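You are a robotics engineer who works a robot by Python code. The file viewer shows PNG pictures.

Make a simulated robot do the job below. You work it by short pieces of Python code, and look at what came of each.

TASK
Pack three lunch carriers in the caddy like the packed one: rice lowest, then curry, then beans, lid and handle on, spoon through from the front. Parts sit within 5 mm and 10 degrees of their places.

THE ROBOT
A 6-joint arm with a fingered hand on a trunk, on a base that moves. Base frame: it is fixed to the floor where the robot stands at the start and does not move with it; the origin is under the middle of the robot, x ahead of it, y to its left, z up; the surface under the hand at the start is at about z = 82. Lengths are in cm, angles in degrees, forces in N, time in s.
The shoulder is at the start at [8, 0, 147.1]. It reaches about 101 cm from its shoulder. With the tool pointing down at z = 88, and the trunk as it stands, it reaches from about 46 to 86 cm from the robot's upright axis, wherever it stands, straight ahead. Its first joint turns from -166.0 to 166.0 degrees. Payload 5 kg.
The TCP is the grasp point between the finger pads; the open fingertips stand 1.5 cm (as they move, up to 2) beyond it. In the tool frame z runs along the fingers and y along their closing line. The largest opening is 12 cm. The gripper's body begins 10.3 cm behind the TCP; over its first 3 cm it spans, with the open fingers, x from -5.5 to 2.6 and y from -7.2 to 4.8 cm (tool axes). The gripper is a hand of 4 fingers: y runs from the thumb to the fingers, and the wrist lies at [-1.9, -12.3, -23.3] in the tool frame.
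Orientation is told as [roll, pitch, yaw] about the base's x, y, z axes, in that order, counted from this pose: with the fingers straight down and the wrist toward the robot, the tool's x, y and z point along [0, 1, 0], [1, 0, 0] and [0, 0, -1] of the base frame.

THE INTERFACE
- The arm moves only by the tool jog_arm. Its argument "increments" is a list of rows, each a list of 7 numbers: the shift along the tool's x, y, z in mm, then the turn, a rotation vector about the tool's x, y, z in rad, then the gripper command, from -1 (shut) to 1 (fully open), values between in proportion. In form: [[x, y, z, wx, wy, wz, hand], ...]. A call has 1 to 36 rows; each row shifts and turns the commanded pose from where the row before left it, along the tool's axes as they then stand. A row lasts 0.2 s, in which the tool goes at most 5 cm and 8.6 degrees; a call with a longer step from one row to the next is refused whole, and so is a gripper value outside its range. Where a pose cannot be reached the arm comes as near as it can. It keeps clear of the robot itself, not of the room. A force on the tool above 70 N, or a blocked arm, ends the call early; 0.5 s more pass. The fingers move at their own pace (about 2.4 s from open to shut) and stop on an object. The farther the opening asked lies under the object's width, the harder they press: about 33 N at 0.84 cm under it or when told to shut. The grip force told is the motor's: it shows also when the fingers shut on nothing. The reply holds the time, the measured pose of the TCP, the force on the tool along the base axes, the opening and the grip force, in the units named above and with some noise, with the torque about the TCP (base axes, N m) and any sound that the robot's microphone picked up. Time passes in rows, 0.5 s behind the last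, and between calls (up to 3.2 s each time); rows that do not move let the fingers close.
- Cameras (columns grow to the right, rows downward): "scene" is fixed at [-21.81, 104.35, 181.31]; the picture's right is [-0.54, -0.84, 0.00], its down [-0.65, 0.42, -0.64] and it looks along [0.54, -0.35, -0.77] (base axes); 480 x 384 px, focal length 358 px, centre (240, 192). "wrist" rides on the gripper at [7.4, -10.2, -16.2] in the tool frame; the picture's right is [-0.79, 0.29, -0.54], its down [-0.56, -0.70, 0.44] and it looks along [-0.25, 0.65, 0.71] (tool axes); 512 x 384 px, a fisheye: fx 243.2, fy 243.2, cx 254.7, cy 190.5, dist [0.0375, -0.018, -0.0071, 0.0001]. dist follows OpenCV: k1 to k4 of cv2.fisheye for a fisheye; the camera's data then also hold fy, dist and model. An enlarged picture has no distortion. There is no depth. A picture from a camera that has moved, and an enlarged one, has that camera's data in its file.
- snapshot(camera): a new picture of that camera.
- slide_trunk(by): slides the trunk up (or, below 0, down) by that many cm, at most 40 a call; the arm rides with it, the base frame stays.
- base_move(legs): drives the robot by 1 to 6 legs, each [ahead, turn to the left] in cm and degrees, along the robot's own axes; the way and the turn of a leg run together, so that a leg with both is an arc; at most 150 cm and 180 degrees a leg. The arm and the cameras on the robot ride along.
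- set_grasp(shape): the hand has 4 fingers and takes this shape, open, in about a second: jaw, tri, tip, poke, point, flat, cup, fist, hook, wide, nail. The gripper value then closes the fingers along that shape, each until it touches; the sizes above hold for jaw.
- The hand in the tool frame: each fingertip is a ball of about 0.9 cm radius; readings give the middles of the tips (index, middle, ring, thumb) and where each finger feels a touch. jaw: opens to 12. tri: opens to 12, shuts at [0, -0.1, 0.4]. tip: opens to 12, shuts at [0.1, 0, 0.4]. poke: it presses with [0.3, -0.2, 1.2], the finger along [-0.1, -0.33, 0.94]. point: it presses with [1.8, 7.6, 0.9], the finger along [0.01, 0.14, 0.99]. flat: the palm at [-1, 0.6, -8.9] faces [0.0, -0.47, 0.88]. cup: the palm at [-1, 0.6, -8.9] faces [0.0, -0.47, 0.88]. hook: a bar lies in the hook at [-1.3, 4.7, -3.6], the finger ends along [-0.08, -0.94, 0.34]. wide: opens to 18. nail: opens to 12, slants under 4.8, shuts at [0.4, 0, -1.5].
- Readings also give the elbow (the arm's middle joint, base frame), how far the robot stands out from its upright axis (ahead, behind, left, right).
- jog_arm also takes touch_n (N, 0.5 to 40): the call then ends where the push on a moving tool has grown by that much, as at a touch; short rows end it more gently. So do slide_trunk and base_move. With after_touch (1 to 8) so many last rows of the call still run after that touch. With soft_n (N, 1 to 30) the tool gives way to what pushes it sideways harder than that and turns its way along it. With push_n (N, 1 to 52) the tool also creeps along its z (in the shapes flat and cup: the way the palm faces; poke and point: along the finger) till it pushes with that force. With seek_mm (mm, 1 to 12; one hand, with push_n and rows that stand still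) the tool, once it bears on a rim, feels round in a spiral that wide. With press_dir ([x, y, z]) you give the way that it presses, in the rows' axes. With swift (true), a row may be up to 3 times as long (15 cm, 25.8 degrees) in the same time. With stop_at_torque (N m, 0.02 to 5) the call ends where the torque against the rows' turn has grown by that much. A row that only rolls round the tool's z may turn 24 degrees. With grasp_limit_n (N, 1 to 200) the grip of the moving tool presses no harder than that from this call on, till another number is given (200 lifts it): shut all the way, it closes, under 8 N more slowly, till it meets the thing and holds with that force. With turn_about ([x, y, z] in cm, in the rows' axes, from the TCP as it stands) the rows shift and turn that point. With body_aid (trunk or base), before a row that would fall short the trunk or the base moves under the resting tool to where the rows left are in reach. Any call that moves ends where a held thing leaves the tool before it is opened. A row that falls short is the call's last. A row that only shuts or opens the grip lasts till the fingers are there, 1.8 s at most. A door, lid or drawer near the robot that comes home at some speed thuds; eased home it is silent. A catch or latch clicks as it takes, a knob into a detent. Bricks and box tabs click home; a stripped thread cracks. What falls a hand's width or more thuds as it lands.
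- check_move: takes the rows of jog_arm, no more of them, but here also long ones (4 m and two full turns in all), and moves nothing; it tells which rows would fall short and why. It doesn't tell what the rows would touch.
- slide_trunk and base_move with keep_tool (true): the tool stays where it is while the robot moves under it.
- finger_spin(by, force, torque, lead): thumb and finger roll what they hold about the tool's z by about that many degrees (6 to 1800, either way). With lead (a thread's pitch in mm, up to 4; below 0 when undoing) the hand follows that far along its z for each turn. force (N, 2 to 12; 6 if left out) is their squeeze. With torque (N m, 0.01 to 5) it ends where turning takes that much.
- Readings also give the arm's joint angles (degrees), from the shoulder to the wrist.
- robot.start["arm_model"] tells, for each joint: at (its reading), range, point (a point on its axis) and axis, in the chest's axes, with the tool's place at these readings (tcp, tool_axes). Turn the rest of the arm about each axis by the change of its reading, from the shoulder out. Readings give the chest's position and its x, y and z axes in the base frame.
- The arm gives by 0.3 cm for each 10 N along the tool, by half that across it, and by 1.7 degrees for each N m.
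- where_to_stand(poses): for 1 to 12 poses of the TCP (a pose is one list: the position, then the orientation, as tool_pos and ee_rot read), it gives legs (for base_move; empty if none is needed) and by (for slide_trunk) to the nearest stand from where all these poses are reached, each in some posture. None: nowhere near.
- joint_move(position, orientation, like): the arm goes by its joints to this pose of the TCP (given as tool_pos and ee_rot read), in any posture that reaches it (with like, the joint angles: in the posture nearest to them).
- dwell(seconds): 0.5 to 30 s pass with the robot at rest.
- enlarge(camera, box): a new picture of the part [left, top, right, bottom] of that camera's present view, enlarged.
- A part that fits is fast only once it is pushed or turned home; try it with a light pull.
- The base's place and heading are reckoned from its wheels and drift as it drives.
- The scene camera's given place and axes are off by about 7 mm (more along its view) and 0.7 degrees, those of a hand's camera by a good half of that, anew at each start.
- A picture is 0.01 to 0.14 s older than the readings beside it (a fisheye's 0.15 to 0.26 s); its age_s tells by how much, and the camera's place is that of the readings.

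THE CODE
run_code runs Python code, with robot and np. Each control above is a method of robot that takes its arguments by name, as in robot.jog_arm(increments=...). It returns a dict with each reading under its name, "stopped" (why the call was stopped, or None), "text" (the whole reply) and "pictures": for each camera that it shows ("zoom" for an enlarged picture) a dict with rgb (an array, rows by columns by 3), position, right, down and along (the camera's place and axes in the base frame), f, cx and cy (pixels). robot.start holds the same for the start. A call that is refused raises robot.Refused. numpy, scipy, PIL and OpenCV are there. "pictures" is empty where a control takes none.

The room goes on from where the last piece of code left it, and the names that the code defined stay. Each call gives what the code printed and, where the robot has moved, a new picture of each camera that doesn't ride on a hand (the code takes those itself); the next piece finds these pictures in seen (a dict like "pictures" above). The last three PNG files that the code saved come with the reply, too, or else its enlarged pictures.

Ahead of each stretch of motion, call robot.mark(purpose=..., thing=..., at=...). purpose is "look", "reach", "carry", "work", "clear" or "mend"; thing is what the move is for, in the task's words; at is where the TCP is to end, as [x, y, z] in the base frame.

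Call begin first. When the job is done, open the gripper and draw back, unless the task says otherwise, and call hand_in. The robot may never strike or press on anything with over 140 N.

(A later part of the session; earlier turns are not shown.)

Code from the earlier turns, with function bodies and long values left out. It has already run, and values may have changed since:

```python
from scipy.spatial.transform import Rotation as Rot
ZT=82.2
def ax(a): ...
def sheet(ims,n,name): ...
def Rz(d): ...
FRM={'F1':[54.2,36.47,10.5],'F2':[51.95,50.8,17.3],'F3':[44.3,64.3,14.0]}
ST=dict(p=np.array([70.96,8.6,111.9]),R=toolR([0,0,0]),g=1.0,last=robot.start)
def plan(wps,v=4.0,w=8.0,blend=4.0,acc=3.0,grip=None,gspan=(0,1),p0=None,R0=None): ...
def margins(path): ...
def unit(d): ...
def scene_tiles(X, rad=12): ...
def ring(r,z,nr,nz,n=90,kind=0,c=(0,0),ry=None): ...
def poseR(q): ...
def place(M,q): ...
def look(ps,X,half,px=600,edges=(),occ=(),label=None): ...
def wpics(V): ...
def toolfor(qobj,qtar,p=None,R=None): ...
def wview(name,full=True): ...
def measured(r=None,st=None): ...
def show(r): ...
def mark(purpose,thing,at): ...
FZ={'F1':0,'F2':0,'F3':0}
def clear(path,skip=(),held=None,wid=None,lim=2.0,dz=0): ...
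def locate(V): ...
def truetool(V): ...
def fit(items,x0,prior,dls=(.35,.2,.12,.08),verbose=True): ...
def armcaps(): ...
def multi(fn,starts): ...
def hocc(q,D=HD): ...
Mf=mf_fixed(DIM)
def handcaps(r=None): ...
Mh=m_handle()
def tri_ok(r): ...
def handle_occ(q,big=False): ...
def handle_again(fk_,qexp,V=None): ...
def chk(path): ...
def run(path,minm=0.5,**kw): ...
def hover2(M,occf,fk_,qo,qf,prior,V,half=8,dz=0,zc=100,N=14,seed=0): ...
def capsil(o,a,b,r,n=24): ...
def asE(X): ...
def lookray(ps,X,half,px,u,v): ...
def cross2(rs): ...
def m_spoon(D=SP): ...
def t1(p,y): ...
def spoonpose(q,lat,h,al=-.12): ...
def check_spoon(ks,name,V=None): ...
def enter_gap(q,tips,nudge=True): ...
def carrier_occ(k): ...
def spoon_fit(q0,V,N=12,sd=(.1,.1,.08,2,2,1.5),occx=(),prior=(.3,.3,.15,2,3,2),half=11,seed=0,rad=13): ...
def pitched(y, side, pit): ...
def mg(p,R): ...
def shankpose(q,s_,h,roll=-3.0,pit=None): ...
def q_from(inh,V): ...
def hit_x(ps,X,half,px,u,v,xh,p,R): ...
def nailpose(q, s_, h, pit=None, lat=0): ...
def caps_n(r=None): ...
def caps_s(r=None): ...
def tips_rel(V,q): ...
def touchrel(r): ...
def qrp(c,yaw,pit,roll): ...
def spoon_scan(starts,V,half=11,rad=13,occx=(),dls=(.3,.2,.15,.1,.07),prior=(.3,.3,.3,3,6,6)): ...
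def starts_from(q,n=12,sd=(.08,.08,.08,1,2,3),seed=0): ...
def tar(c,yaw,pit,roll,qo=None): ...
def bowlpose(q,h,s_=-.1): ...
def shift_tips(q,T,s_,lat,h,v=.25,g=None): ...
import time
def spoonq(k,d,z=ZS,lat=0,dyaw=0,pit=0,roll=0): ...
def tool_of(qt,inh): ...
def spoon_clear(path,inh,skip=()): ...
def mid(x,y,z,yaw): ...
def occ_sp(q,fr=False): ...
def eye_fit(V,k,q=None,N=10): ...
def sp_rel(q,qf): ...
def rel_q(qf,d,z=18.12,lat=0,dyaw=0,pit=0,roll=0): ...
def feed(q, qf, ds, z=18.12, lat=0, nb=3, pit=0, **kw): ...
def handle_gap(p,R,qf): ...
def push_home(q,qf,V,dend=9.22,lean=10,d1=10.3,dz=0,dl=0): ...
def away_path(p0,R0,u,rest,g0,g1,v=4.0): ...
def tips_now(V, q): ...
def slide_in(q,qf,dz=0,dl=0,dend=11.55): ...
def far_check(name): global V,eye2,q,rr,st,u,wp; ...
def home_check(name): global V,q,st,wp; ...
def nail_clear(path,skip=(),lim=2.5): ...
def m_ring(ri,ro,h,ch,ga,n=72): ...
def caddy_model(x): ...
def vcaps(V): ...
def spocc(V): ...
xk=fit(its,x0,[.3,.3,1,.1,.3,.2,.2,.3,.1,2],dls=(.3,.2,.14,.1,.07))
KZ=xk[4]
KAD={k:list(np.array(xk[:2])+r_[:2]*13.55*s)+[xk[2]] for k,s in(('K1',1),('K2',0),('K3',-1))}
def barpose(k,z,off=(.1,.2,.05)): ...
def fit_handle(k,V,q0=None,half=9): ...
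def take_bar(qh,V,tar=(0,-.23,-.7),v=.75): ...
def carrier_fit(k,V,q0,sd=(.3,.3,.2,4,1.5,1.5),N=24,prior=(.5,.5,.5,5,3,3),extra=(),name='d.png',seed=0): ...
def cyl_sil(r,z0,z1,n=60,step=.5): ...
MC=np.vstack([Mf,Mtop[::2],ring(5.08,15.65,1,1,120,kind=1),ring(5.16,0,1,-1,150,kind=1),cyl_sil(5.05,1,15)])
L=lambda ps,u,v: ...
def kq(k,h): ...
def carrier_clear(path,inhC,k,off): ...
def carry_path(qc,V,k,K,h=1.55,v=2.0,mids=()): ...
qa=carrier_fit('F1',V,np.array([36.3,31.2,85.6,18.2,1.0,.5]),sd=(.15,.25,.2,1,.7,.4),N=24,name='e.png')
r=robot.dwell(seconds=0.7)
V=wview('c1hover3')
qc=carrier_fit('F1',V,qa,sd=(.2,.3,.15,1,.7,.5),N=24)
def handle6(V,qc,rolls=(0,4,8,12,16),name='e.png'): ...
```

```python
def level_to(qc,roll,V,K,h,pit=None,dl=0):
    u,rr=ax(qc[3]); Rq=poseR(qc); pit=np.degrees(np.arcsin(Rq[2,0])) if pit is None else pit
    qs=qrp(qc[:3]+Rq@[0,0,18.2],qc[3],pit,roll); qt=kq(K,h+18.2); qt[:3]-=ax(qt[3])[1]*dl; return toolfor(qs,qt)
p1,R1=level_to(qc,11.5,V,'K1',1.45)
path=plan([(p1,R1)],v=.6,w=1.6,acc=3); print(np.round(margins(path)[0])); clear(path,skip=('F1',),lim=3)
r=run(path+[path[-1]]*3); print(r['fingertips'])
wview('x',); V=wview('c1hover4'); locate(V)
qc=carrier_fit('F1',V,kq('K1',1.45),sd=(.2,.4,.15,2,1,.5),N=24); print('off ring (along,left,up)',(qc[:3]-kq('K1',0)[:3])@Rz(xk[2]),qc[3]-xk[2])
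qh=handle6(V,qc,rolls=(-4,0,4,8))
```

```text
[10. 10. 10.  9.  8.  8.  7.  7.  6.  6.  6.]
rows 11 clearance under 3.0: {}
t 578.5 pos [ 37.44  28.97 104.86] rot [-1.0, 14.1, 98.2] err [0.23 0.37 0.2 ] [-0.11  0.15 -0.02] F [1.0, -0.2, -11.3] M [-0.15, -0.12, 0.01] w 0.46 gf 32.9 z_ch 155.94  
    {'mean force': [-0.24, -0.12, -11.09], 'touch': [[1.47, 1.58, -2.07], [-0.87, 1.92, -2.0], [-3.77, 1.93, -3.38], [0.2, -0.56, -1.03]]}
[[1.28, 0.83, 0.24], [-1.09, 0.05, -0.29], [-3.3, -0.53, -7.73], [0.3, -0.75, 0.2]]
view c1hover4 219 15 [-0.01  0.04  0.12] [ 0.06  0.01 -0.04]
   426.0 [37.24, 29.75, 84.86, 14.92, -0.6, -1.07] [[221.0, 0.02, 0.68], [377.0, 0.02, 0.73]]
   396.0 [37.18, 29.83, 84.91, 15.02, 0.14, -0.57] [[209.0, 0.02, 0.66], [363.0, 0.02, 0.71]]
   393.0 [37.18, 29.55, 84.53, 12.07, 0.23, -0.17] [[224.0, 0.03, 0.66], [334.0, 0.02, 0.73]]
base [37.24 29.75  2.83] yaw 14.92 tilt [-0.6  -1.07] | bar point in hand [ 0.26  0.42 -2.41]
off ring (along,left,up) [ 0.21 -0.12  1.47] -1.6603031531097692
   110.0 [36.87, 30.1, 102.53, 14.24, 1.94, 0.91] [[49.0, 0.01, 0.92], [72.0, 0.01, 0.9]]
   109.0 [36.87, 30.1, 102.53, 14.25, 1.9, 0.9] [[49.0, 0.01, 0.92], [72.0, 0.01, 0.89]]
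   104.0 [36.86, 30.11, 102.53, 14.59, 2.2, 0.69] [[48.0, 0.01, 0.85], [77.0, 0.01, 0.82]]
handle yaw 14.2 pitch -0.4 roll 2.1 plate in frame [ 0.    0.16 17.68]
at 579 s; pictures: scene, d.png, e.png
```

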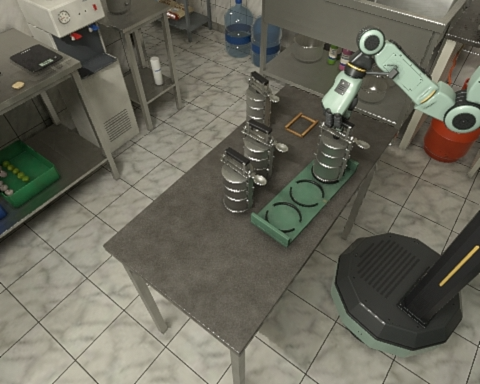

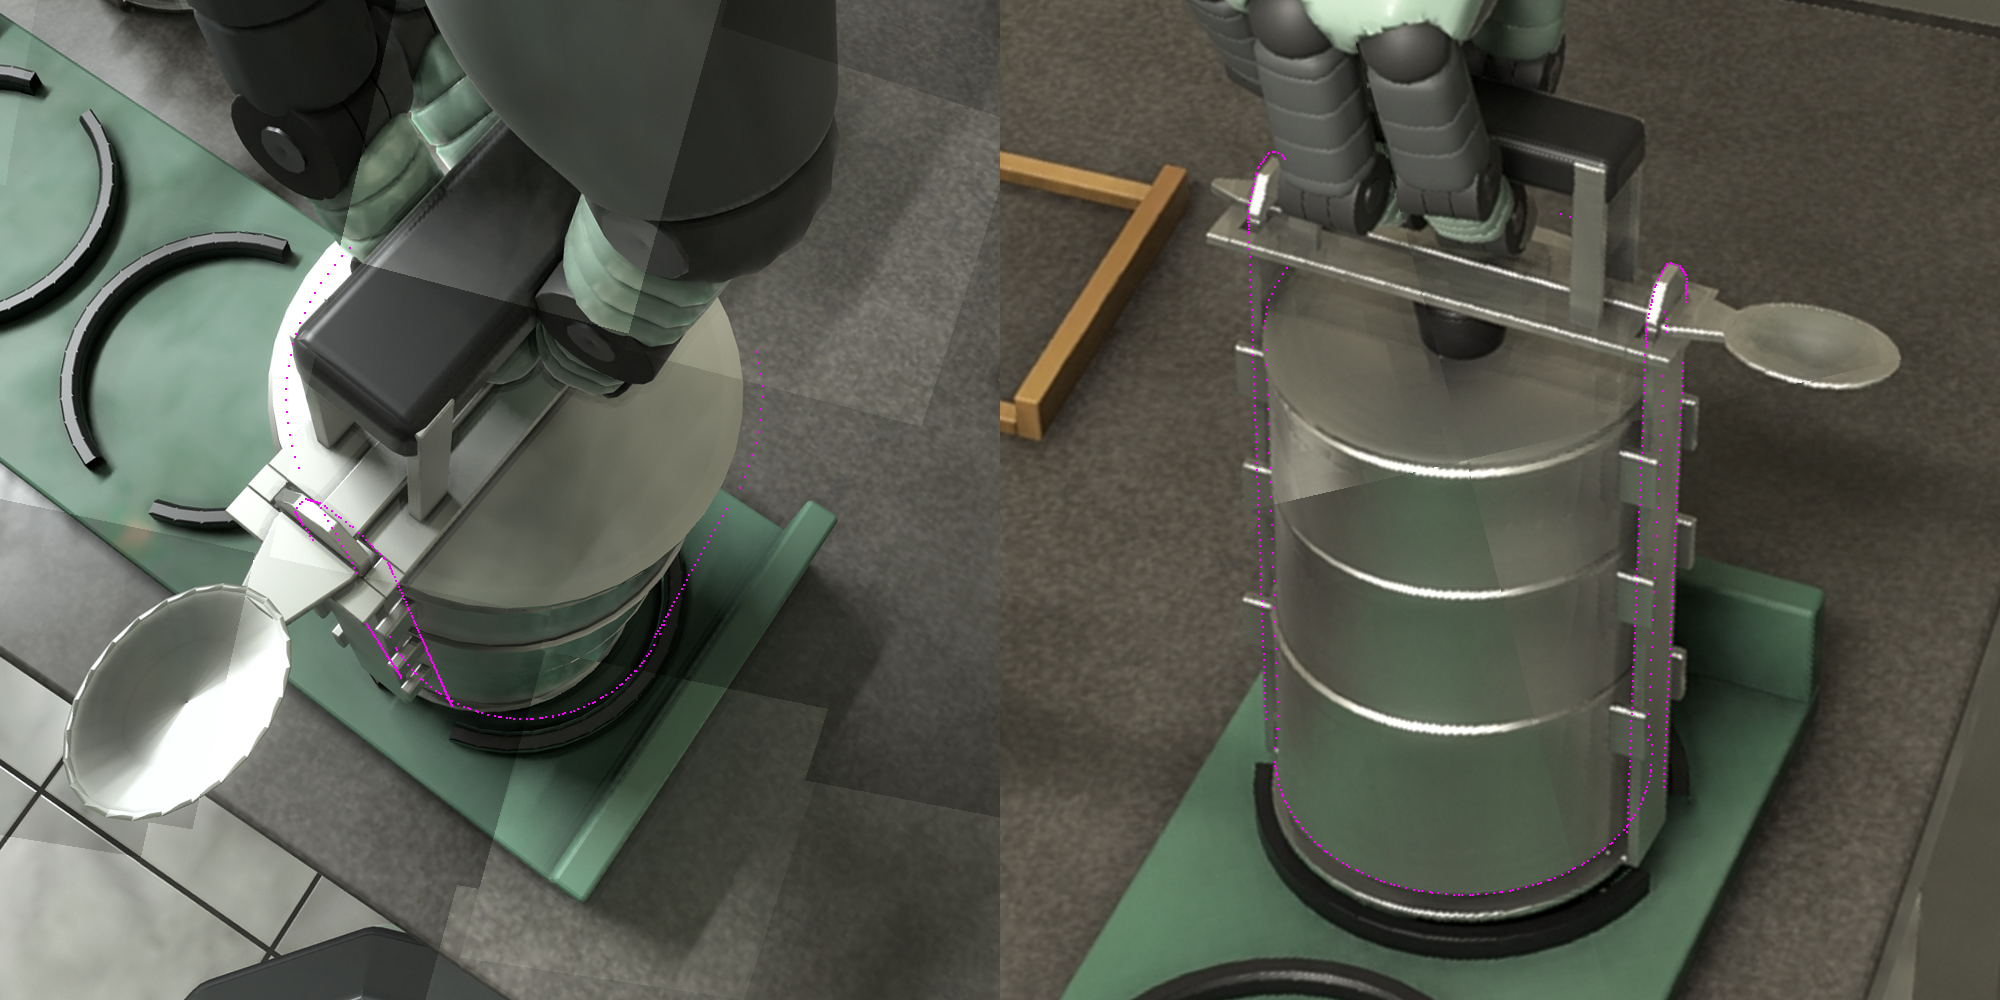

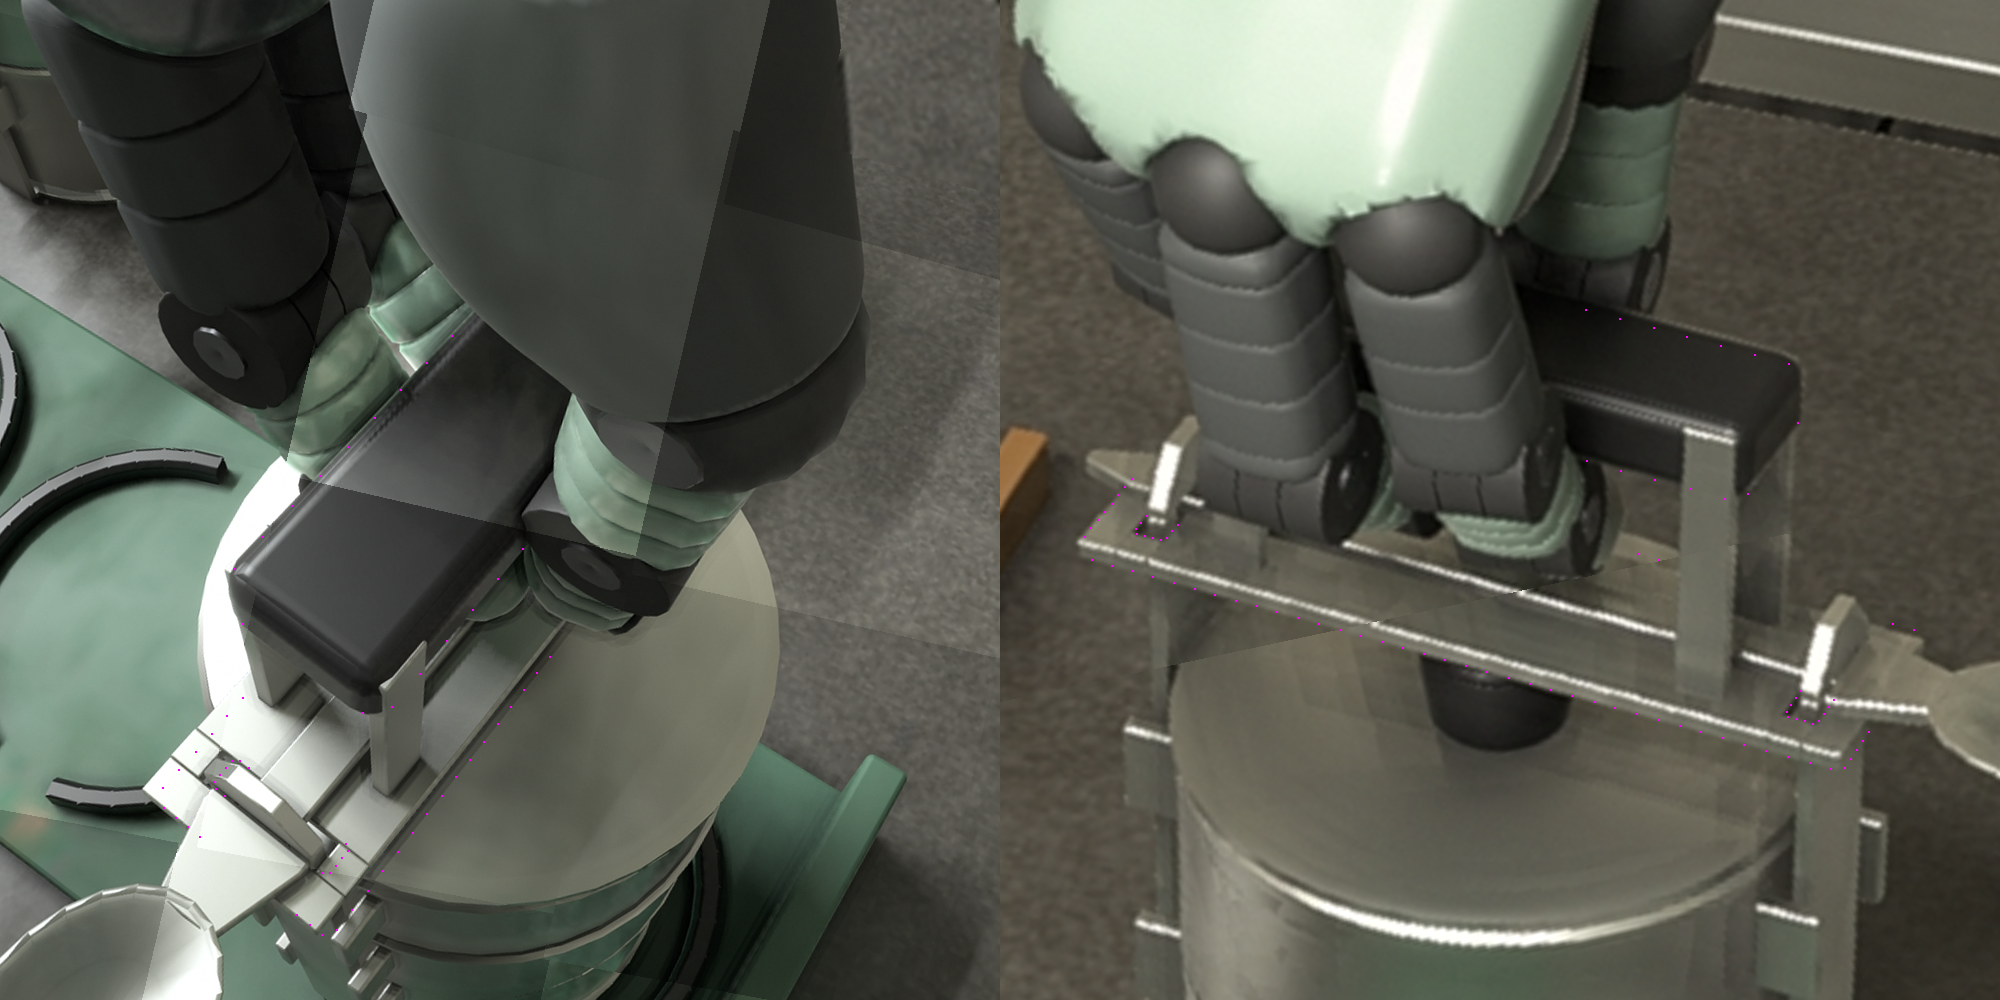

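```python
def carrier_scan(k,V,q0,bs=(-.8,-.4,0,.4,.8,1.2,1.6),ts=(-.4,0,.4,.8),yaws=(0,),name='d.png',extra=(),prior=(.5,.5,.5,5,3,3)):
    st=scene_tiles(np.r_[q0[:2],q0[2]+11],17); wp=wpics(V); caps=handcaps(); ac=armcaps(); o=st[0]['position']
    others=[(np.array([a[0],a[1],ZT+FZ[j],0]),5.1,0,15.7) for j,a in FRM.items() if j!=k]+sum([carrier_occ(j) for j in FRM if j!=k],[])+list(extra)
    def own(q):
        R=poseR(q); qh=np.r_[q[:3]+R@[0,0,17.6],q[3:]]; return [(q,5.02,.5,15.6)]+handle_occ(qh,True)+[(q[:3]+R@[-8.3,0,17.9],q[:3]+R@[-10,0,17.9],1.55)]
    fn=lambda q:place(MC,q); its=[(wp,fn,lambda q:caps+others+own(q),1),(st,fn,lambda q:caps+ac+others+own(q),.8)]
    b0=q0[:3]; t0=b0+poseR(q0)@[0,0,18]; d=unit(o-b0); d=d/np.hypot(*d[:2]); starts=[]
    for b in bs:
        for t in ts:
            for y in yaws:
                B=b0+d*b*[1,1,0]; T=t0+d*t; z=unit(T-B); B=T-z*18; starts.append(np.r_[B,q0[3]+y,-np.degrees(z[1]),np.degrees(z[0])])
    res=[]
    for s0 in starts:
        q=fit(its,s0,prior,dls=(.3,.2,.14,.1,.07),verbose=False); res.append((1.5*fit.q[0][0]*fit.q[0][2]+fit.q[1][0]*fit.q[1][2],q,fit.q))
    res.sort(key=lambda a:-a[0])
    for a in res[:4]: print('  ',round(a[0],1),np.round(a[1],2).tolist(),np.round(a[2],2).tolist())
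    q=res[0][1]; c=q[:3]+poseR(q)@[-1,0,10]
    sheet([look(wp,c,13,1000,[fn(q)],caps+others+own(q)),look(st,c,13,1000,[fn(q)],caps+ac+others+own(q))],2,name)
    p,R=truetool(V); Rq=poseR(q); print('base',q[:3]-[0,0,ZT],'yaw %.2f pitch %.2f roll %.2f'%(q[3],np.degrees(np.arcsin(Rq[2,0])),np.degrees(np.arcsin(Rq[2,1]))),'| spoon point in hand',R.T@(q[:3]+Rq@[0,0,18.2]-p)); return q
def offring(qc,K): print('off ring (along,left,up)',(qc[:3]-kq(K,0)[:3])@Rz(xk[2]),'yaw %.2f'%(qc[3]-xk[2]))
t0=time.time(); qc=carrier_scan('F1',V,qc,bs=(.3,.6,.9,1.2,1.6,2.0),ts=(.2,.45,.7),yaws=(-1.5,0)); offring(qc,'K1'); print(time.time()-t0)
qh=handle6(V,qc,rolls=(0,3,6,9))
```

```text
617.0 [36.39, 30.82, 84.92, 14.07, 2.3, 1.19] [[271.0, 0.02, 0.77], [341.0, 0.01, 0.89]]
   610.5 [36.42, 30.67, 84.95, 13.38, 1.79, 1.06] [[279.0, 0.01, 0.84], [348.0, 0.02, 0.75]]
   608.5 [36.39, 30.83, 84.93, 14.04, 2.34, 1.2] [[275.0, 0.02, 0.73], [344.0, 0.01, 0.89]]
   607.0 [36.56, 30.6, 85.04, 14.16, 1.47, 0.54] [[255.0, 0.02, 0.73], [396.0, 0.01, 0.83]]
base [36.39 30.82  2.89] yaw 14.07 pitch -0.59 roll 2.52 | spoon point in hand [0.38 1.49 1.4 ]
off ring (along,left,up) [-0.3   1.15  1.53] yaw -2.51
237.56341814994812
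   122.0 [36.81, 30.23, 102.59, 13.81, 4.0, 1.75] [[56.0, 0.01, 0.95], [75.0, 0.01, 0.92]]
   121.0 [36.82, 30.23, 102.59, 13.81, 4.0, 1.76] [[56.0, 0.01, 0.93], [76.0, 0.01, 0.91]]
   117.0 [36.84, 30.17, 102.56, 14.02, 3.13, 1.34] [[54.0, 0.01, 0.96], [74.0, 0.01, 0.88]]
handle yaw 13.8 pitch -0.7 roll 4.3 plate in frame [ 0.08  0.1  17.69]
at 579 s; pictures: d.png, e.png
```

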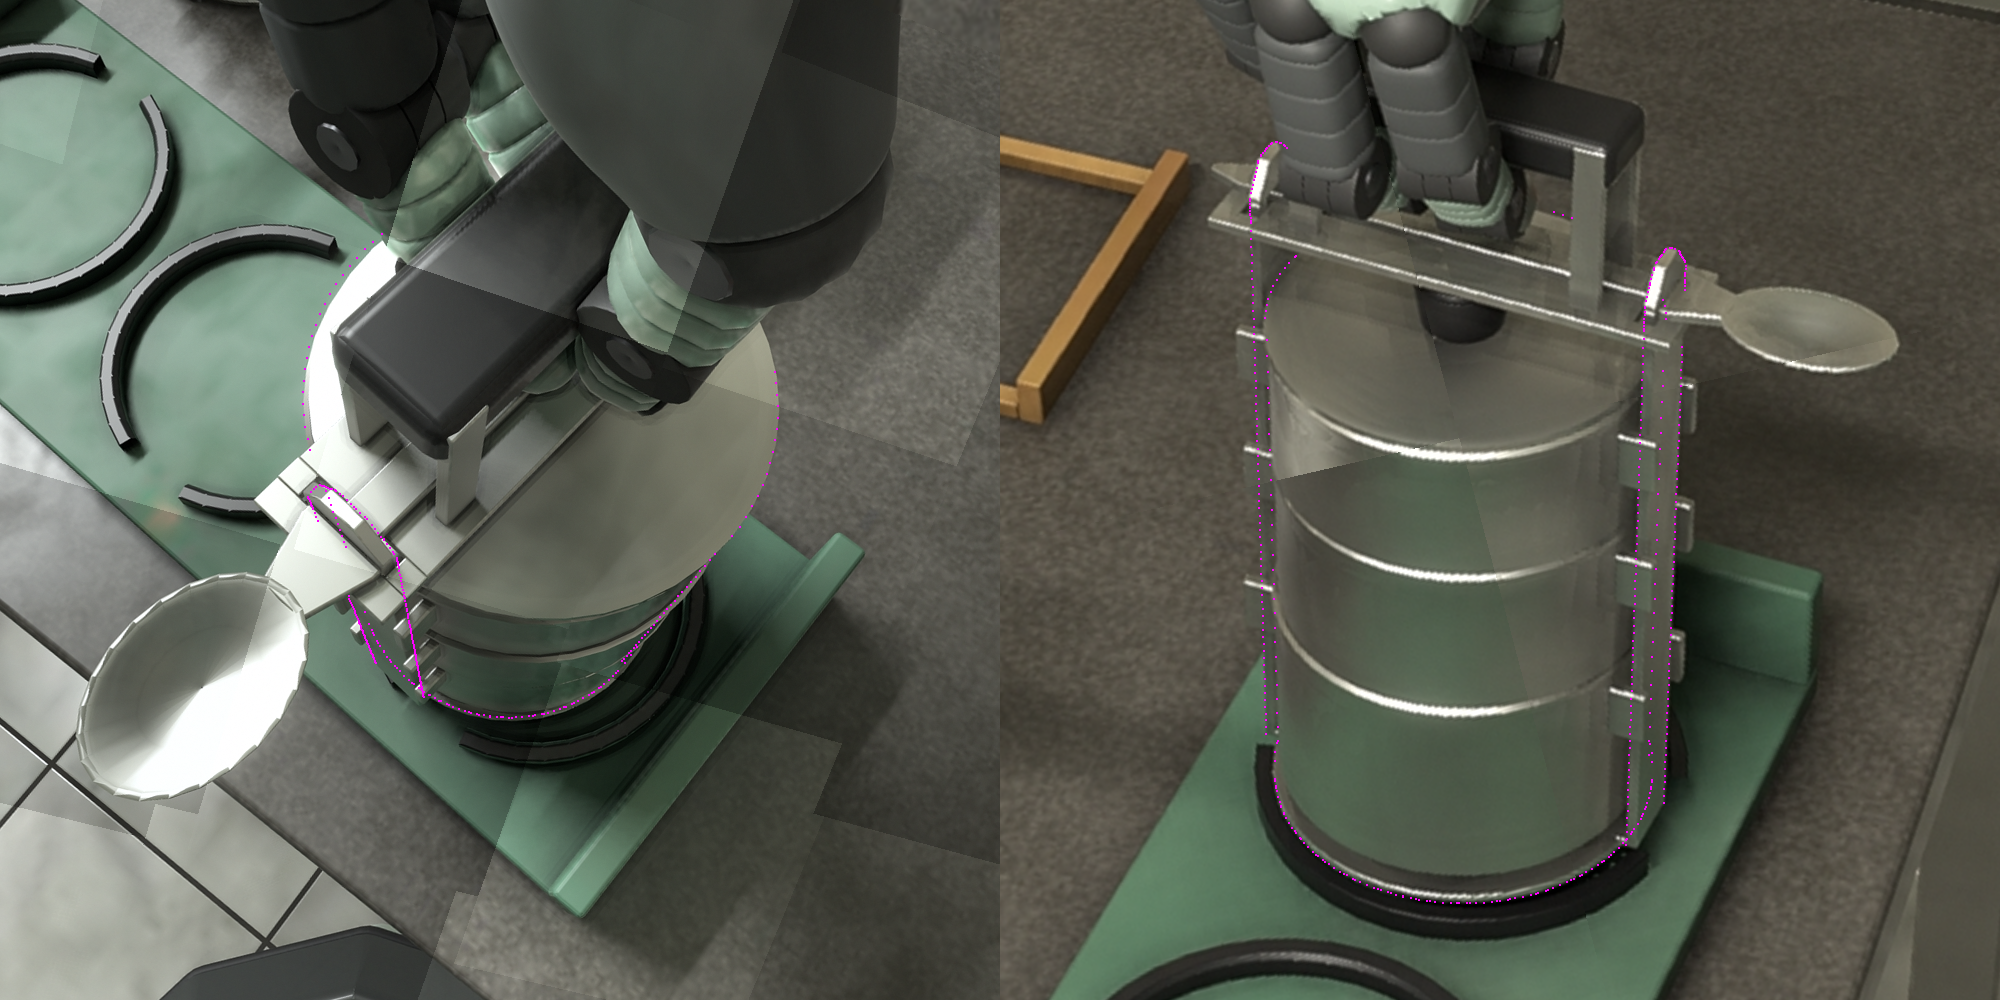

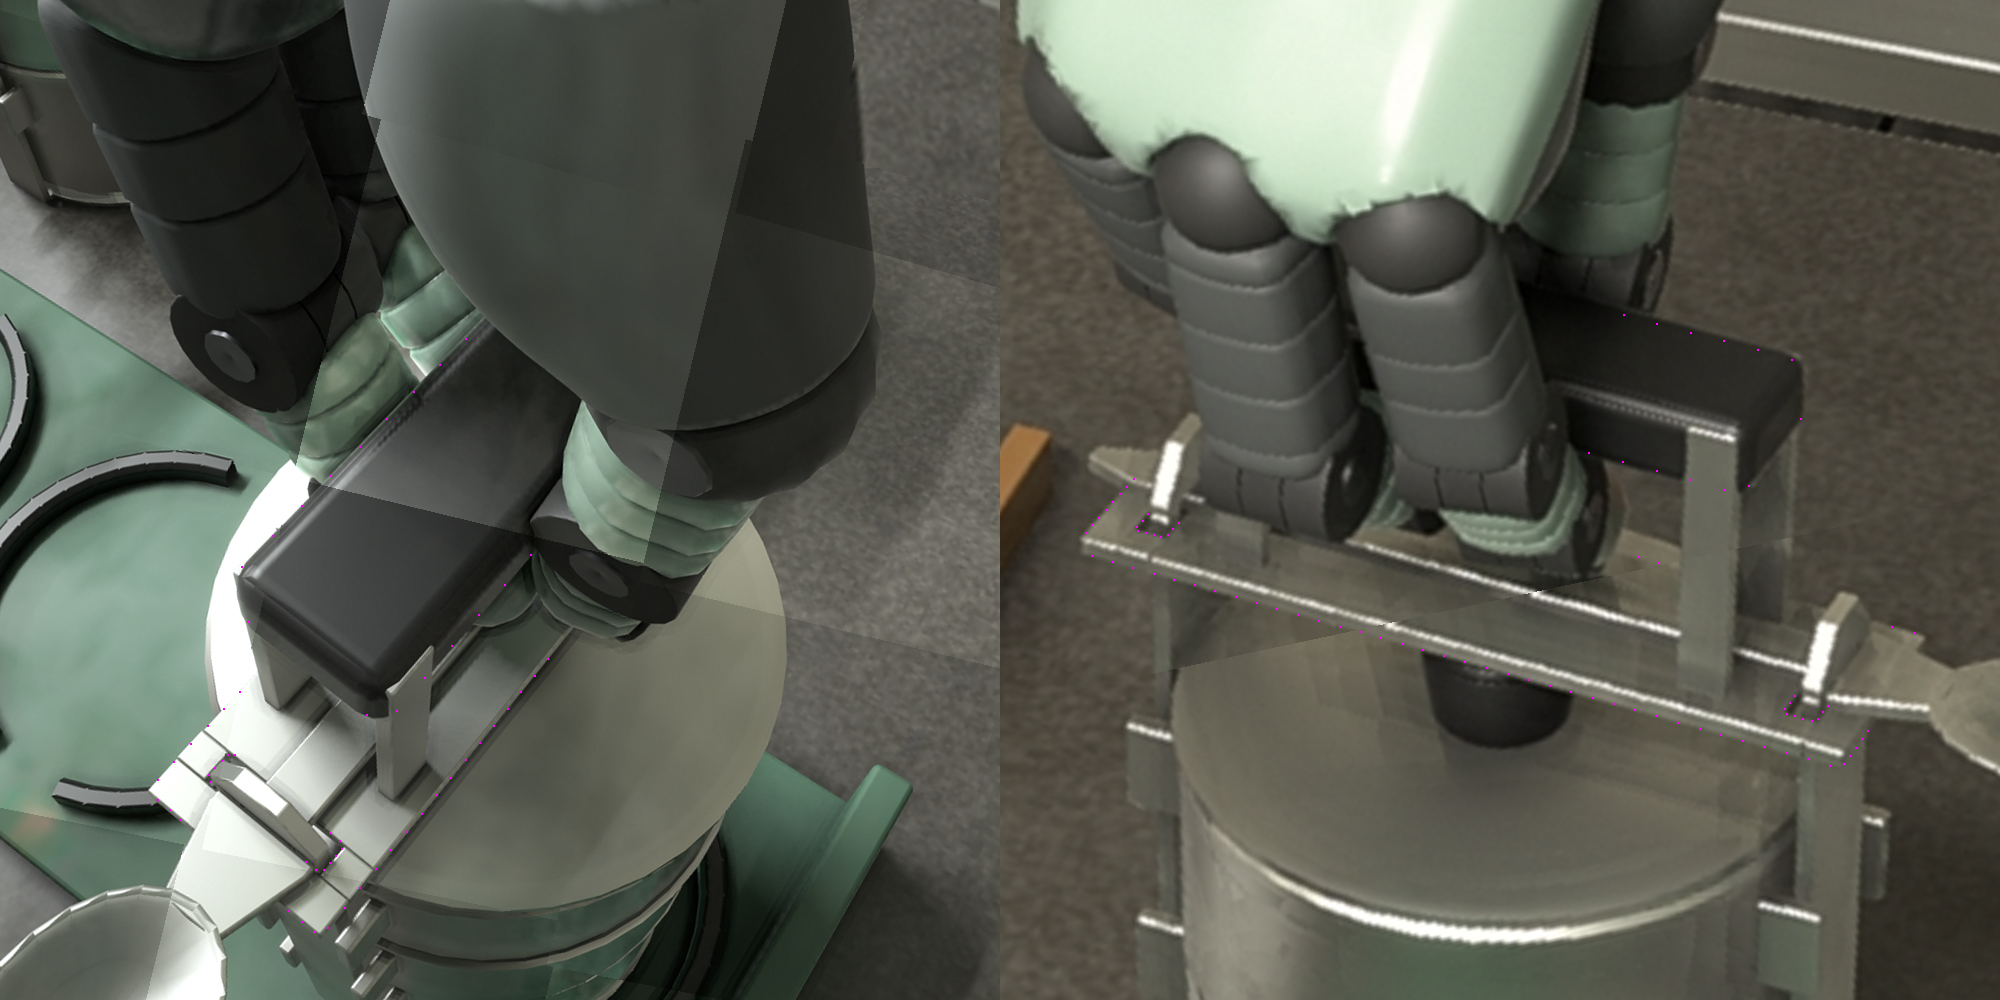

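```python
def foot_to(qc,K,h,dyaw=0,da=0,dl=0):
    qt=kq(K,h); u,rr=ax(qt[3]); qt[:3]+=u*da-rr*dl; A=Rz(qt[3]+dyaw-qc[3]); return A@(ST['p']-qc[:3])+qt[:3],A@ST['R']
qm=np.array([36.43,30.75,84.95,13.9,2.1,1.05]); p,R=truetool(V); inhC=(R.T@(qm[:3]-p),R.T@poseR(qm))
p1,R1=foot_to(qm,'K1',1.25,dyaw=.4)
path=plan([(p1,R1)],v=.3,w=1.0,acc=2); print(np.round(margins(path)[0]))
r=run(path+[path[-1]]*2); print(r['fingertips'])
V=wview('c1hover5'); locate(V)
qc=carrier_scan('F1',V,q_from(inhC,V),bs=(-.4,0,.3,.6),ts=(-.15,.15),yaws=(-.7,)); offring(qc,'K1')
def foot_pics(V,qc,K,name='e.png'):
    wp=wpics(V); st=scene_tiles(qc[:3],9); Mr=place(m_ring(*xk[5:10]),kq(K,0)[:4]); oc=[(qc,5.02,.1,15.6)]
    sheet([look(ps,qc[:3],7,1000,[place(np.vstack([Mf,ring(5.16,0,1,-1,150,kind=1)]),qc),Mr],oc) for ps in(wp,st)],2,name)
foot_pics(V,qc,'K1')
```

```text
[6. 5. 5. 5. 5. 5.]
t 581.7 pos [ 37.95  27.95 104.63] rot [-1.2, 14.1, 101.0] err [0.05 0.25 0.28] [-0.08 -0.05 -0.25] F [-0.5, -0.7, -10.4] M [-0.16, -0.11, 0.01] w 0.53 gf 33.1 z_ch 155.94  
    {'mean force': [-0.16, 0.04, -11.3], 'touch': [[1.37, 1.64, -2.12], [-1.1, 1.88, -2.16], [-3.77, 1.79, -3.38], [0.14, -0.7, -1.0]]}
[[1.24, 0.72, 0.34], [-1.27, 0.01, -0.35], [-3.3, -0.53, -7.73], [0.22, -0.69, 0.2]]
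view c1hover5 224 16 [-0.04  0.05  0.04] [ 0.07  0.05 -0.06]
   573.0 [36.87, 29.66, 84.75, 17.17, 1.56, 1.33] [[231.0, 0.02, 0.75], [400.0, 0.01, 0.78]]
   566.5 [36.84, 29.72, 84.83, 17.19, 1.77, 1.42] [[236.0, 0.02, 0.74], [393.0, 0.01, 0.77]]
   562.0 [36.82, 29.74, 84.56, 17.27, 1.99, 1.68] [[251.0, 0.02, 0.71], [376.0, 0.01, 0.78]]
   558.0 [36.87, 29.65, 84.73, 17.24, 1.54, 1.36] [[231.0, 0.02, 0.71], [404.0, 0.02, 0.77]]
base [36.87 29.66  2.72] yaw 17.17 pitch -0.81 roll 1.88 | spoon point in hand [0.44 1.49 1.24]
off ring (along,left,up) [-0.18 -0.1   1.36] yaw 0.59
at 582 s; pictures: scene, d.png, e.png
```

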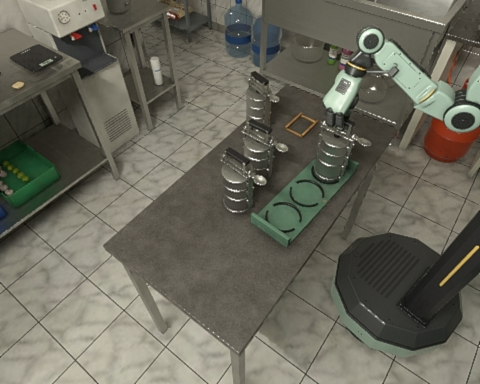

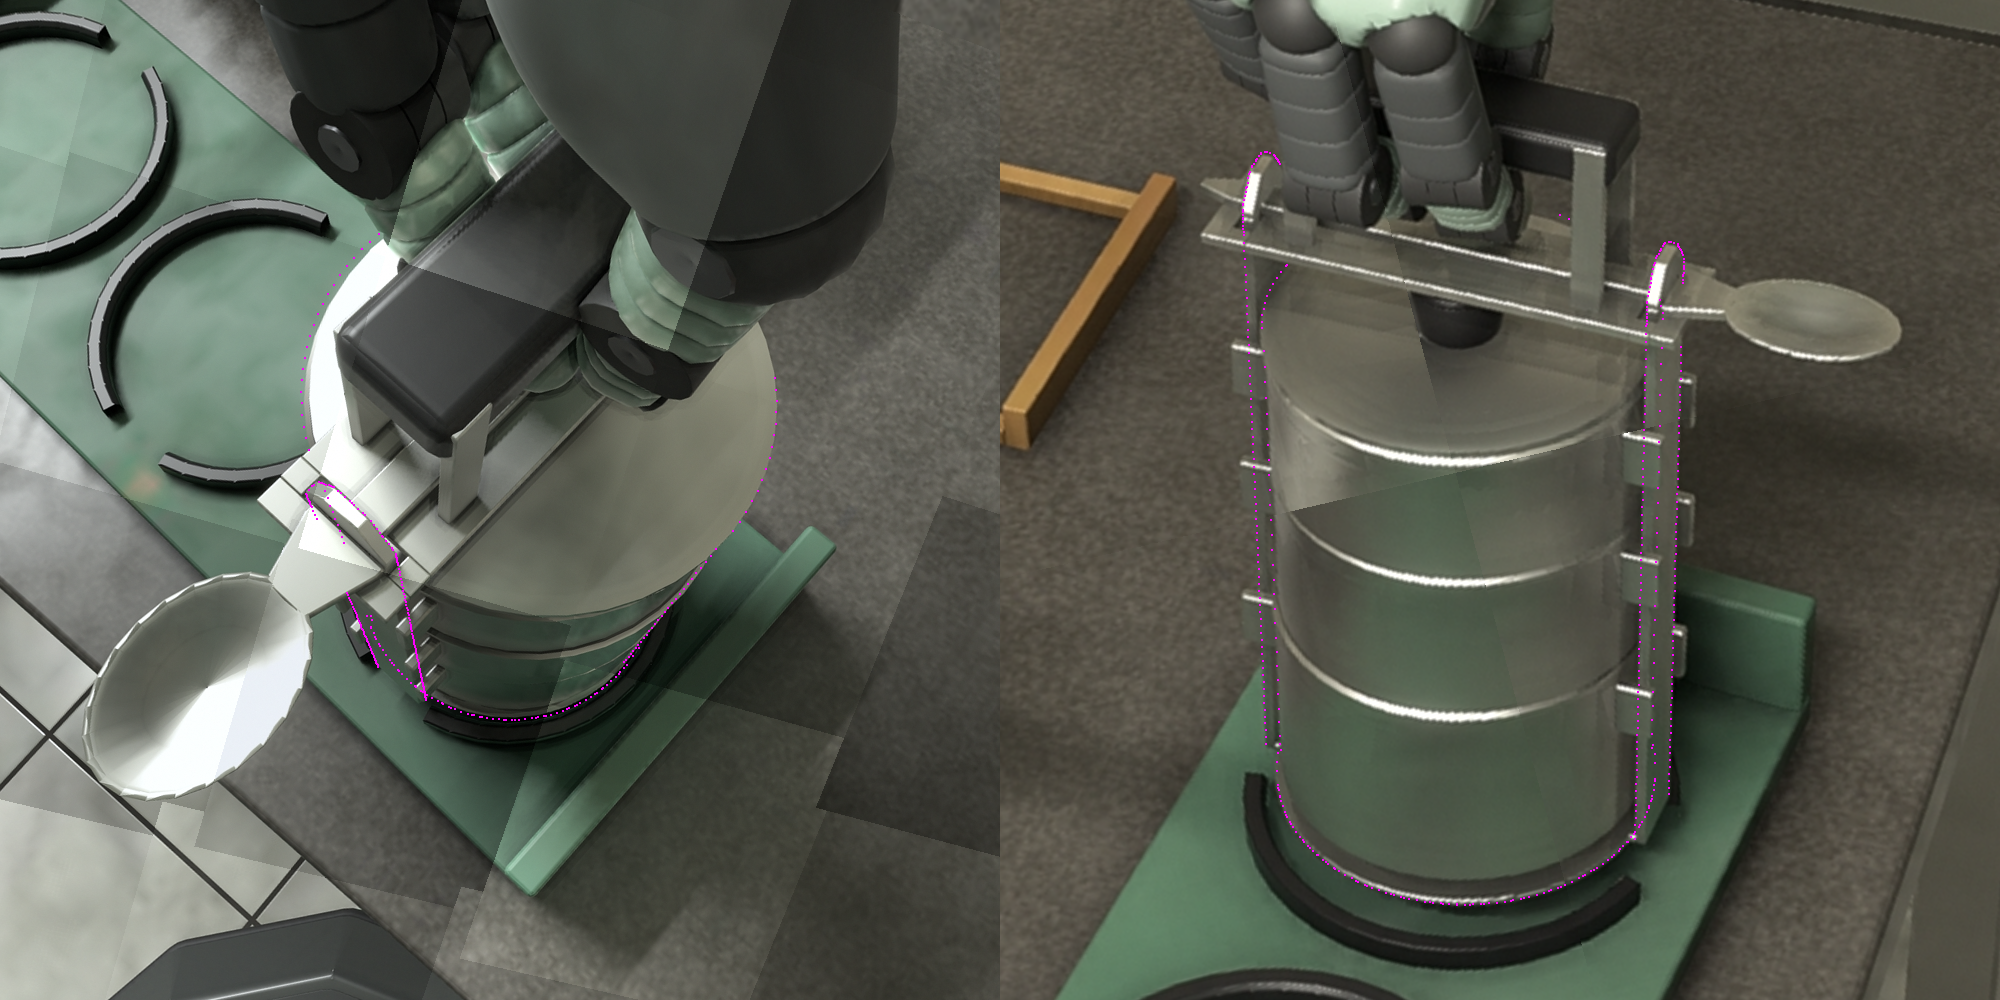

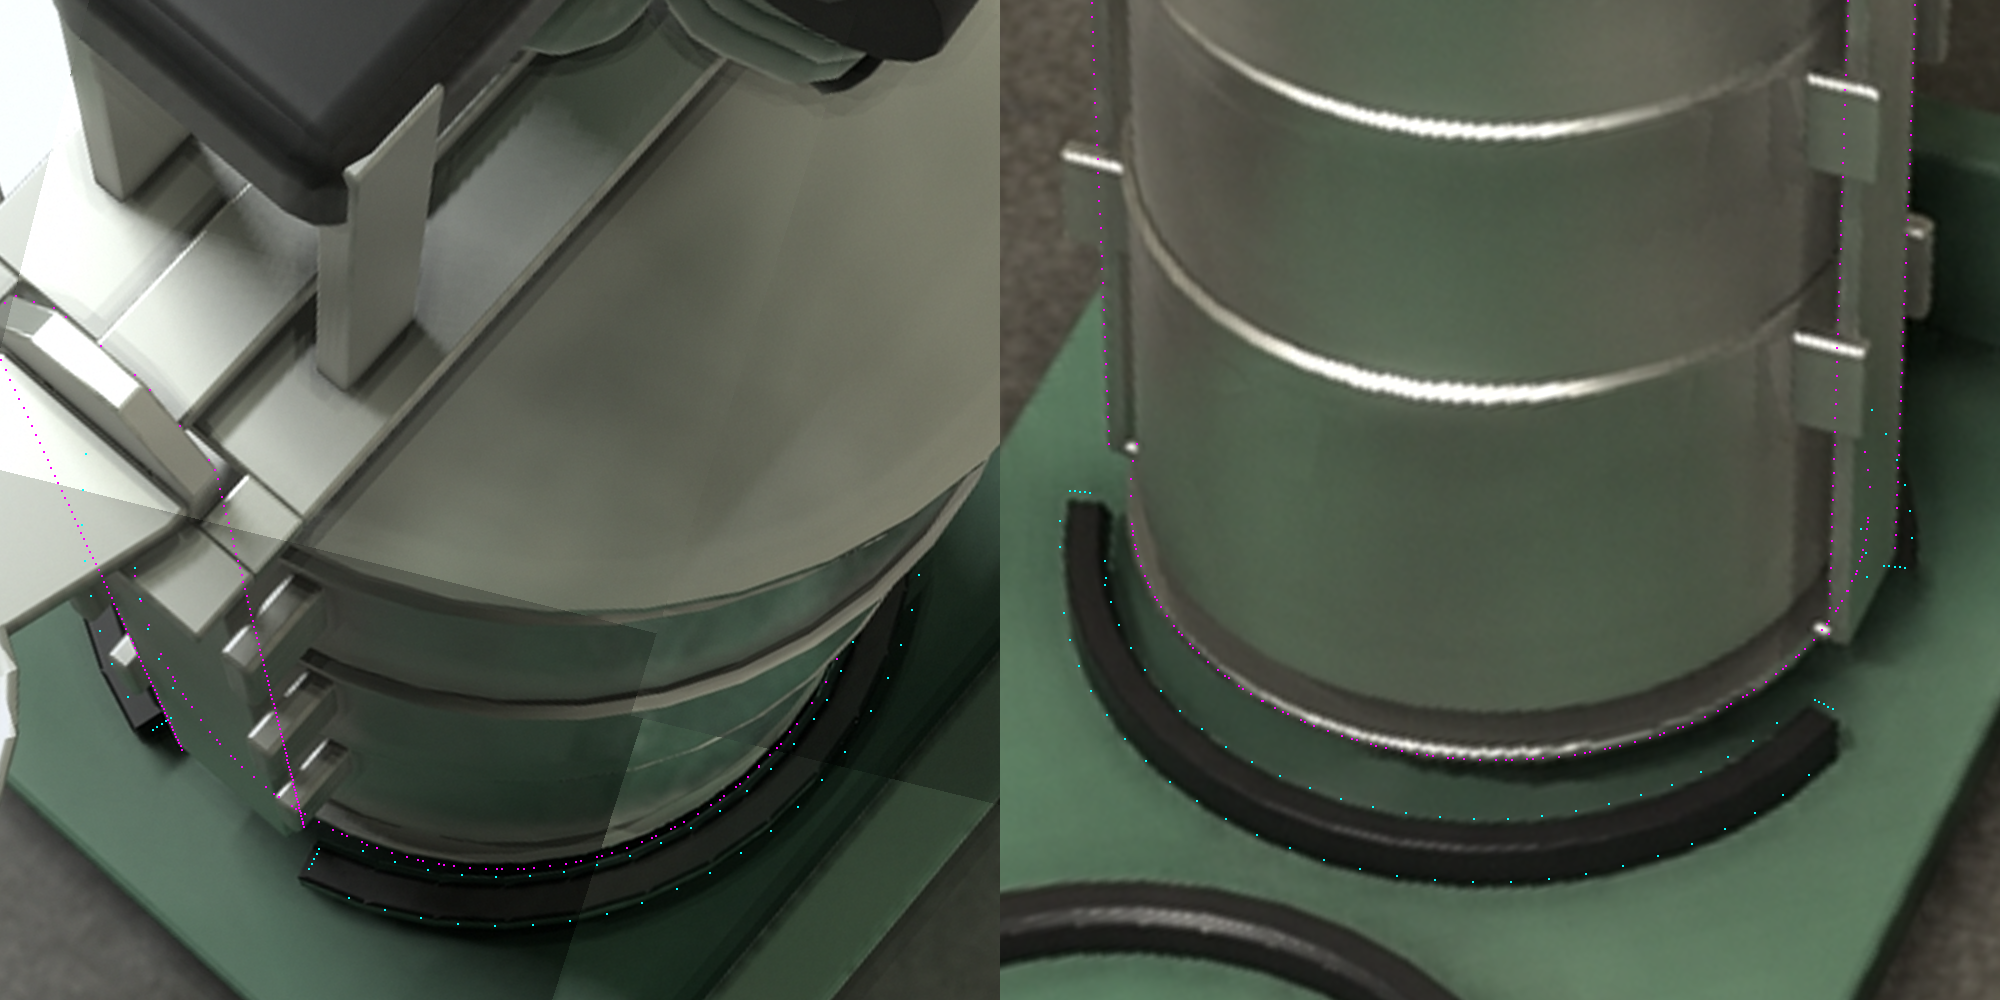

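```python
def seat_path(qc,K,da=0,dl=0,dyaw=0,hend=-.15,hr=.5):
    h0=qc[2]-ZT-KZ; path=[]; Rq=poseR(qc); Rt=Rz(KAD[K][2]+dyaw); A1=Rz(KAD[K][2]+dyaw-qc[3]); full=Rot.from_matrix(Rt@(A1@Rq).T).as_rotvec()
    hs=list(np.arange(h0-.1,hend,-.15))+[hend]; u,rr=ax(KAD[K][2]); c=kq(K,0)[:3]+u*da-rr*dl
    for i,h in enumerate(hs):
        f=min(1,(i+1)/2); g=np.clip((hr-h)/(hr+.05),0,1); A=Rot.from_rotvec(full*g).as_matrix()@Rz((KAD[K][2]+dyaw-qc[3])*f)
        b=qc[:3]+(c-qc[:3])*f; b[2]=c[2]+h; path.append((A@(ST['p']-qc[:3])+b,A@ST['R'],ST['g']))
    return path,hs
path,hs=seat_path(qc,'K1',da=-.04,dl=.02,dyaw=.1); print(np.round(hs,2),np.round(margins(path)[0]))
z0=measured(ST['last'],2)[0][2]; h0=qc[2]-ZT-KZ
mark('carry','lunch carrier',path[-1][0])
r=run(path+[path[-1]],touch_n=6); print('foot height by arm',h0+measured(r,2)[0][2]-z0)
V=wview('c1seat'); locate(V)
qc=carrier_scan('F1',V,kq('K1',0.05),bs=(-.3,0,.3),ts=(-.5,-.2,0.1)); offring(qc,'K1'); foot_pics(V,qc,'K1')
```

```text
[ 1.26  1.11  0.96  0.81  0.66  0.51  0.36  0.21  0.06 -0.09 -0.15] [5. 5. 5. 6. 6. 6. 6. 7. 7. 7. 7.]
t 584.6 pos [ 37.78  28.63 103.35] rot [-2.2, 15.8, 100.8] err [0. 0. 0.] [0. 0. 0.] F [0.2, 0.5, -10.7] M [-0.16, -0.06, 0.03] w 0.59 gf 33.0 z_ch 155.94 STOP stopped in row 11: the force on the tool changed by as much as was asked; the commanded pose now lies on the row's line, as far along as the tool got
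    {'touch': [[1.24, 1.67, -2.2], [-1.11, 1.87, -2.04], [-3.83, 1.61, -3.36], [-0.17, -0.43, -0.48]], 'stopped in row 11': "the force on the tool changed by as much as was asked; the commanded pose now lies on the row's line, as far along as the tool got"}
foot height by arm 0.076556715170355
view c1seat 209 16 [-0.03 -0.02  0.1 ] [-0.05  0.03 -0.04]
   439.5 [36.73, 30.01, 83.29, 15.5, 1.24, 1.09] [[235.0, 0.03, 0.58], [312.0, 0.02, 0.75]]
   422.0 [37.39, 29.61, 82.8, 15.11, 0.75, -0.17] [[206.0, 0.02, 0.66], [333.0, 0.03, 0.65]]
   403.5 [36.75, 30.09, 83.33, 16.92, 1.4, 1.23] [[220.0, 0.02, 0.7], [283.0, 0.03, 0.6]]
   402.0 [37.36, 29.62, 83.42, 15.01, -0.39, -1.28] [[213.0, 0.03, 0.58], [347.0, 0.03, 0.62]]
base [36.73 30.01  1.27] yaw 15.50 pitch -0.72 roll 1.48 | spoon point in hand [0.41 1.45 1.45]
off ring (along,left,up) [-0.21  0.28 -0.1 ] yaw -1.08
at 585 s; pictures: scene, d.png, e.png
```

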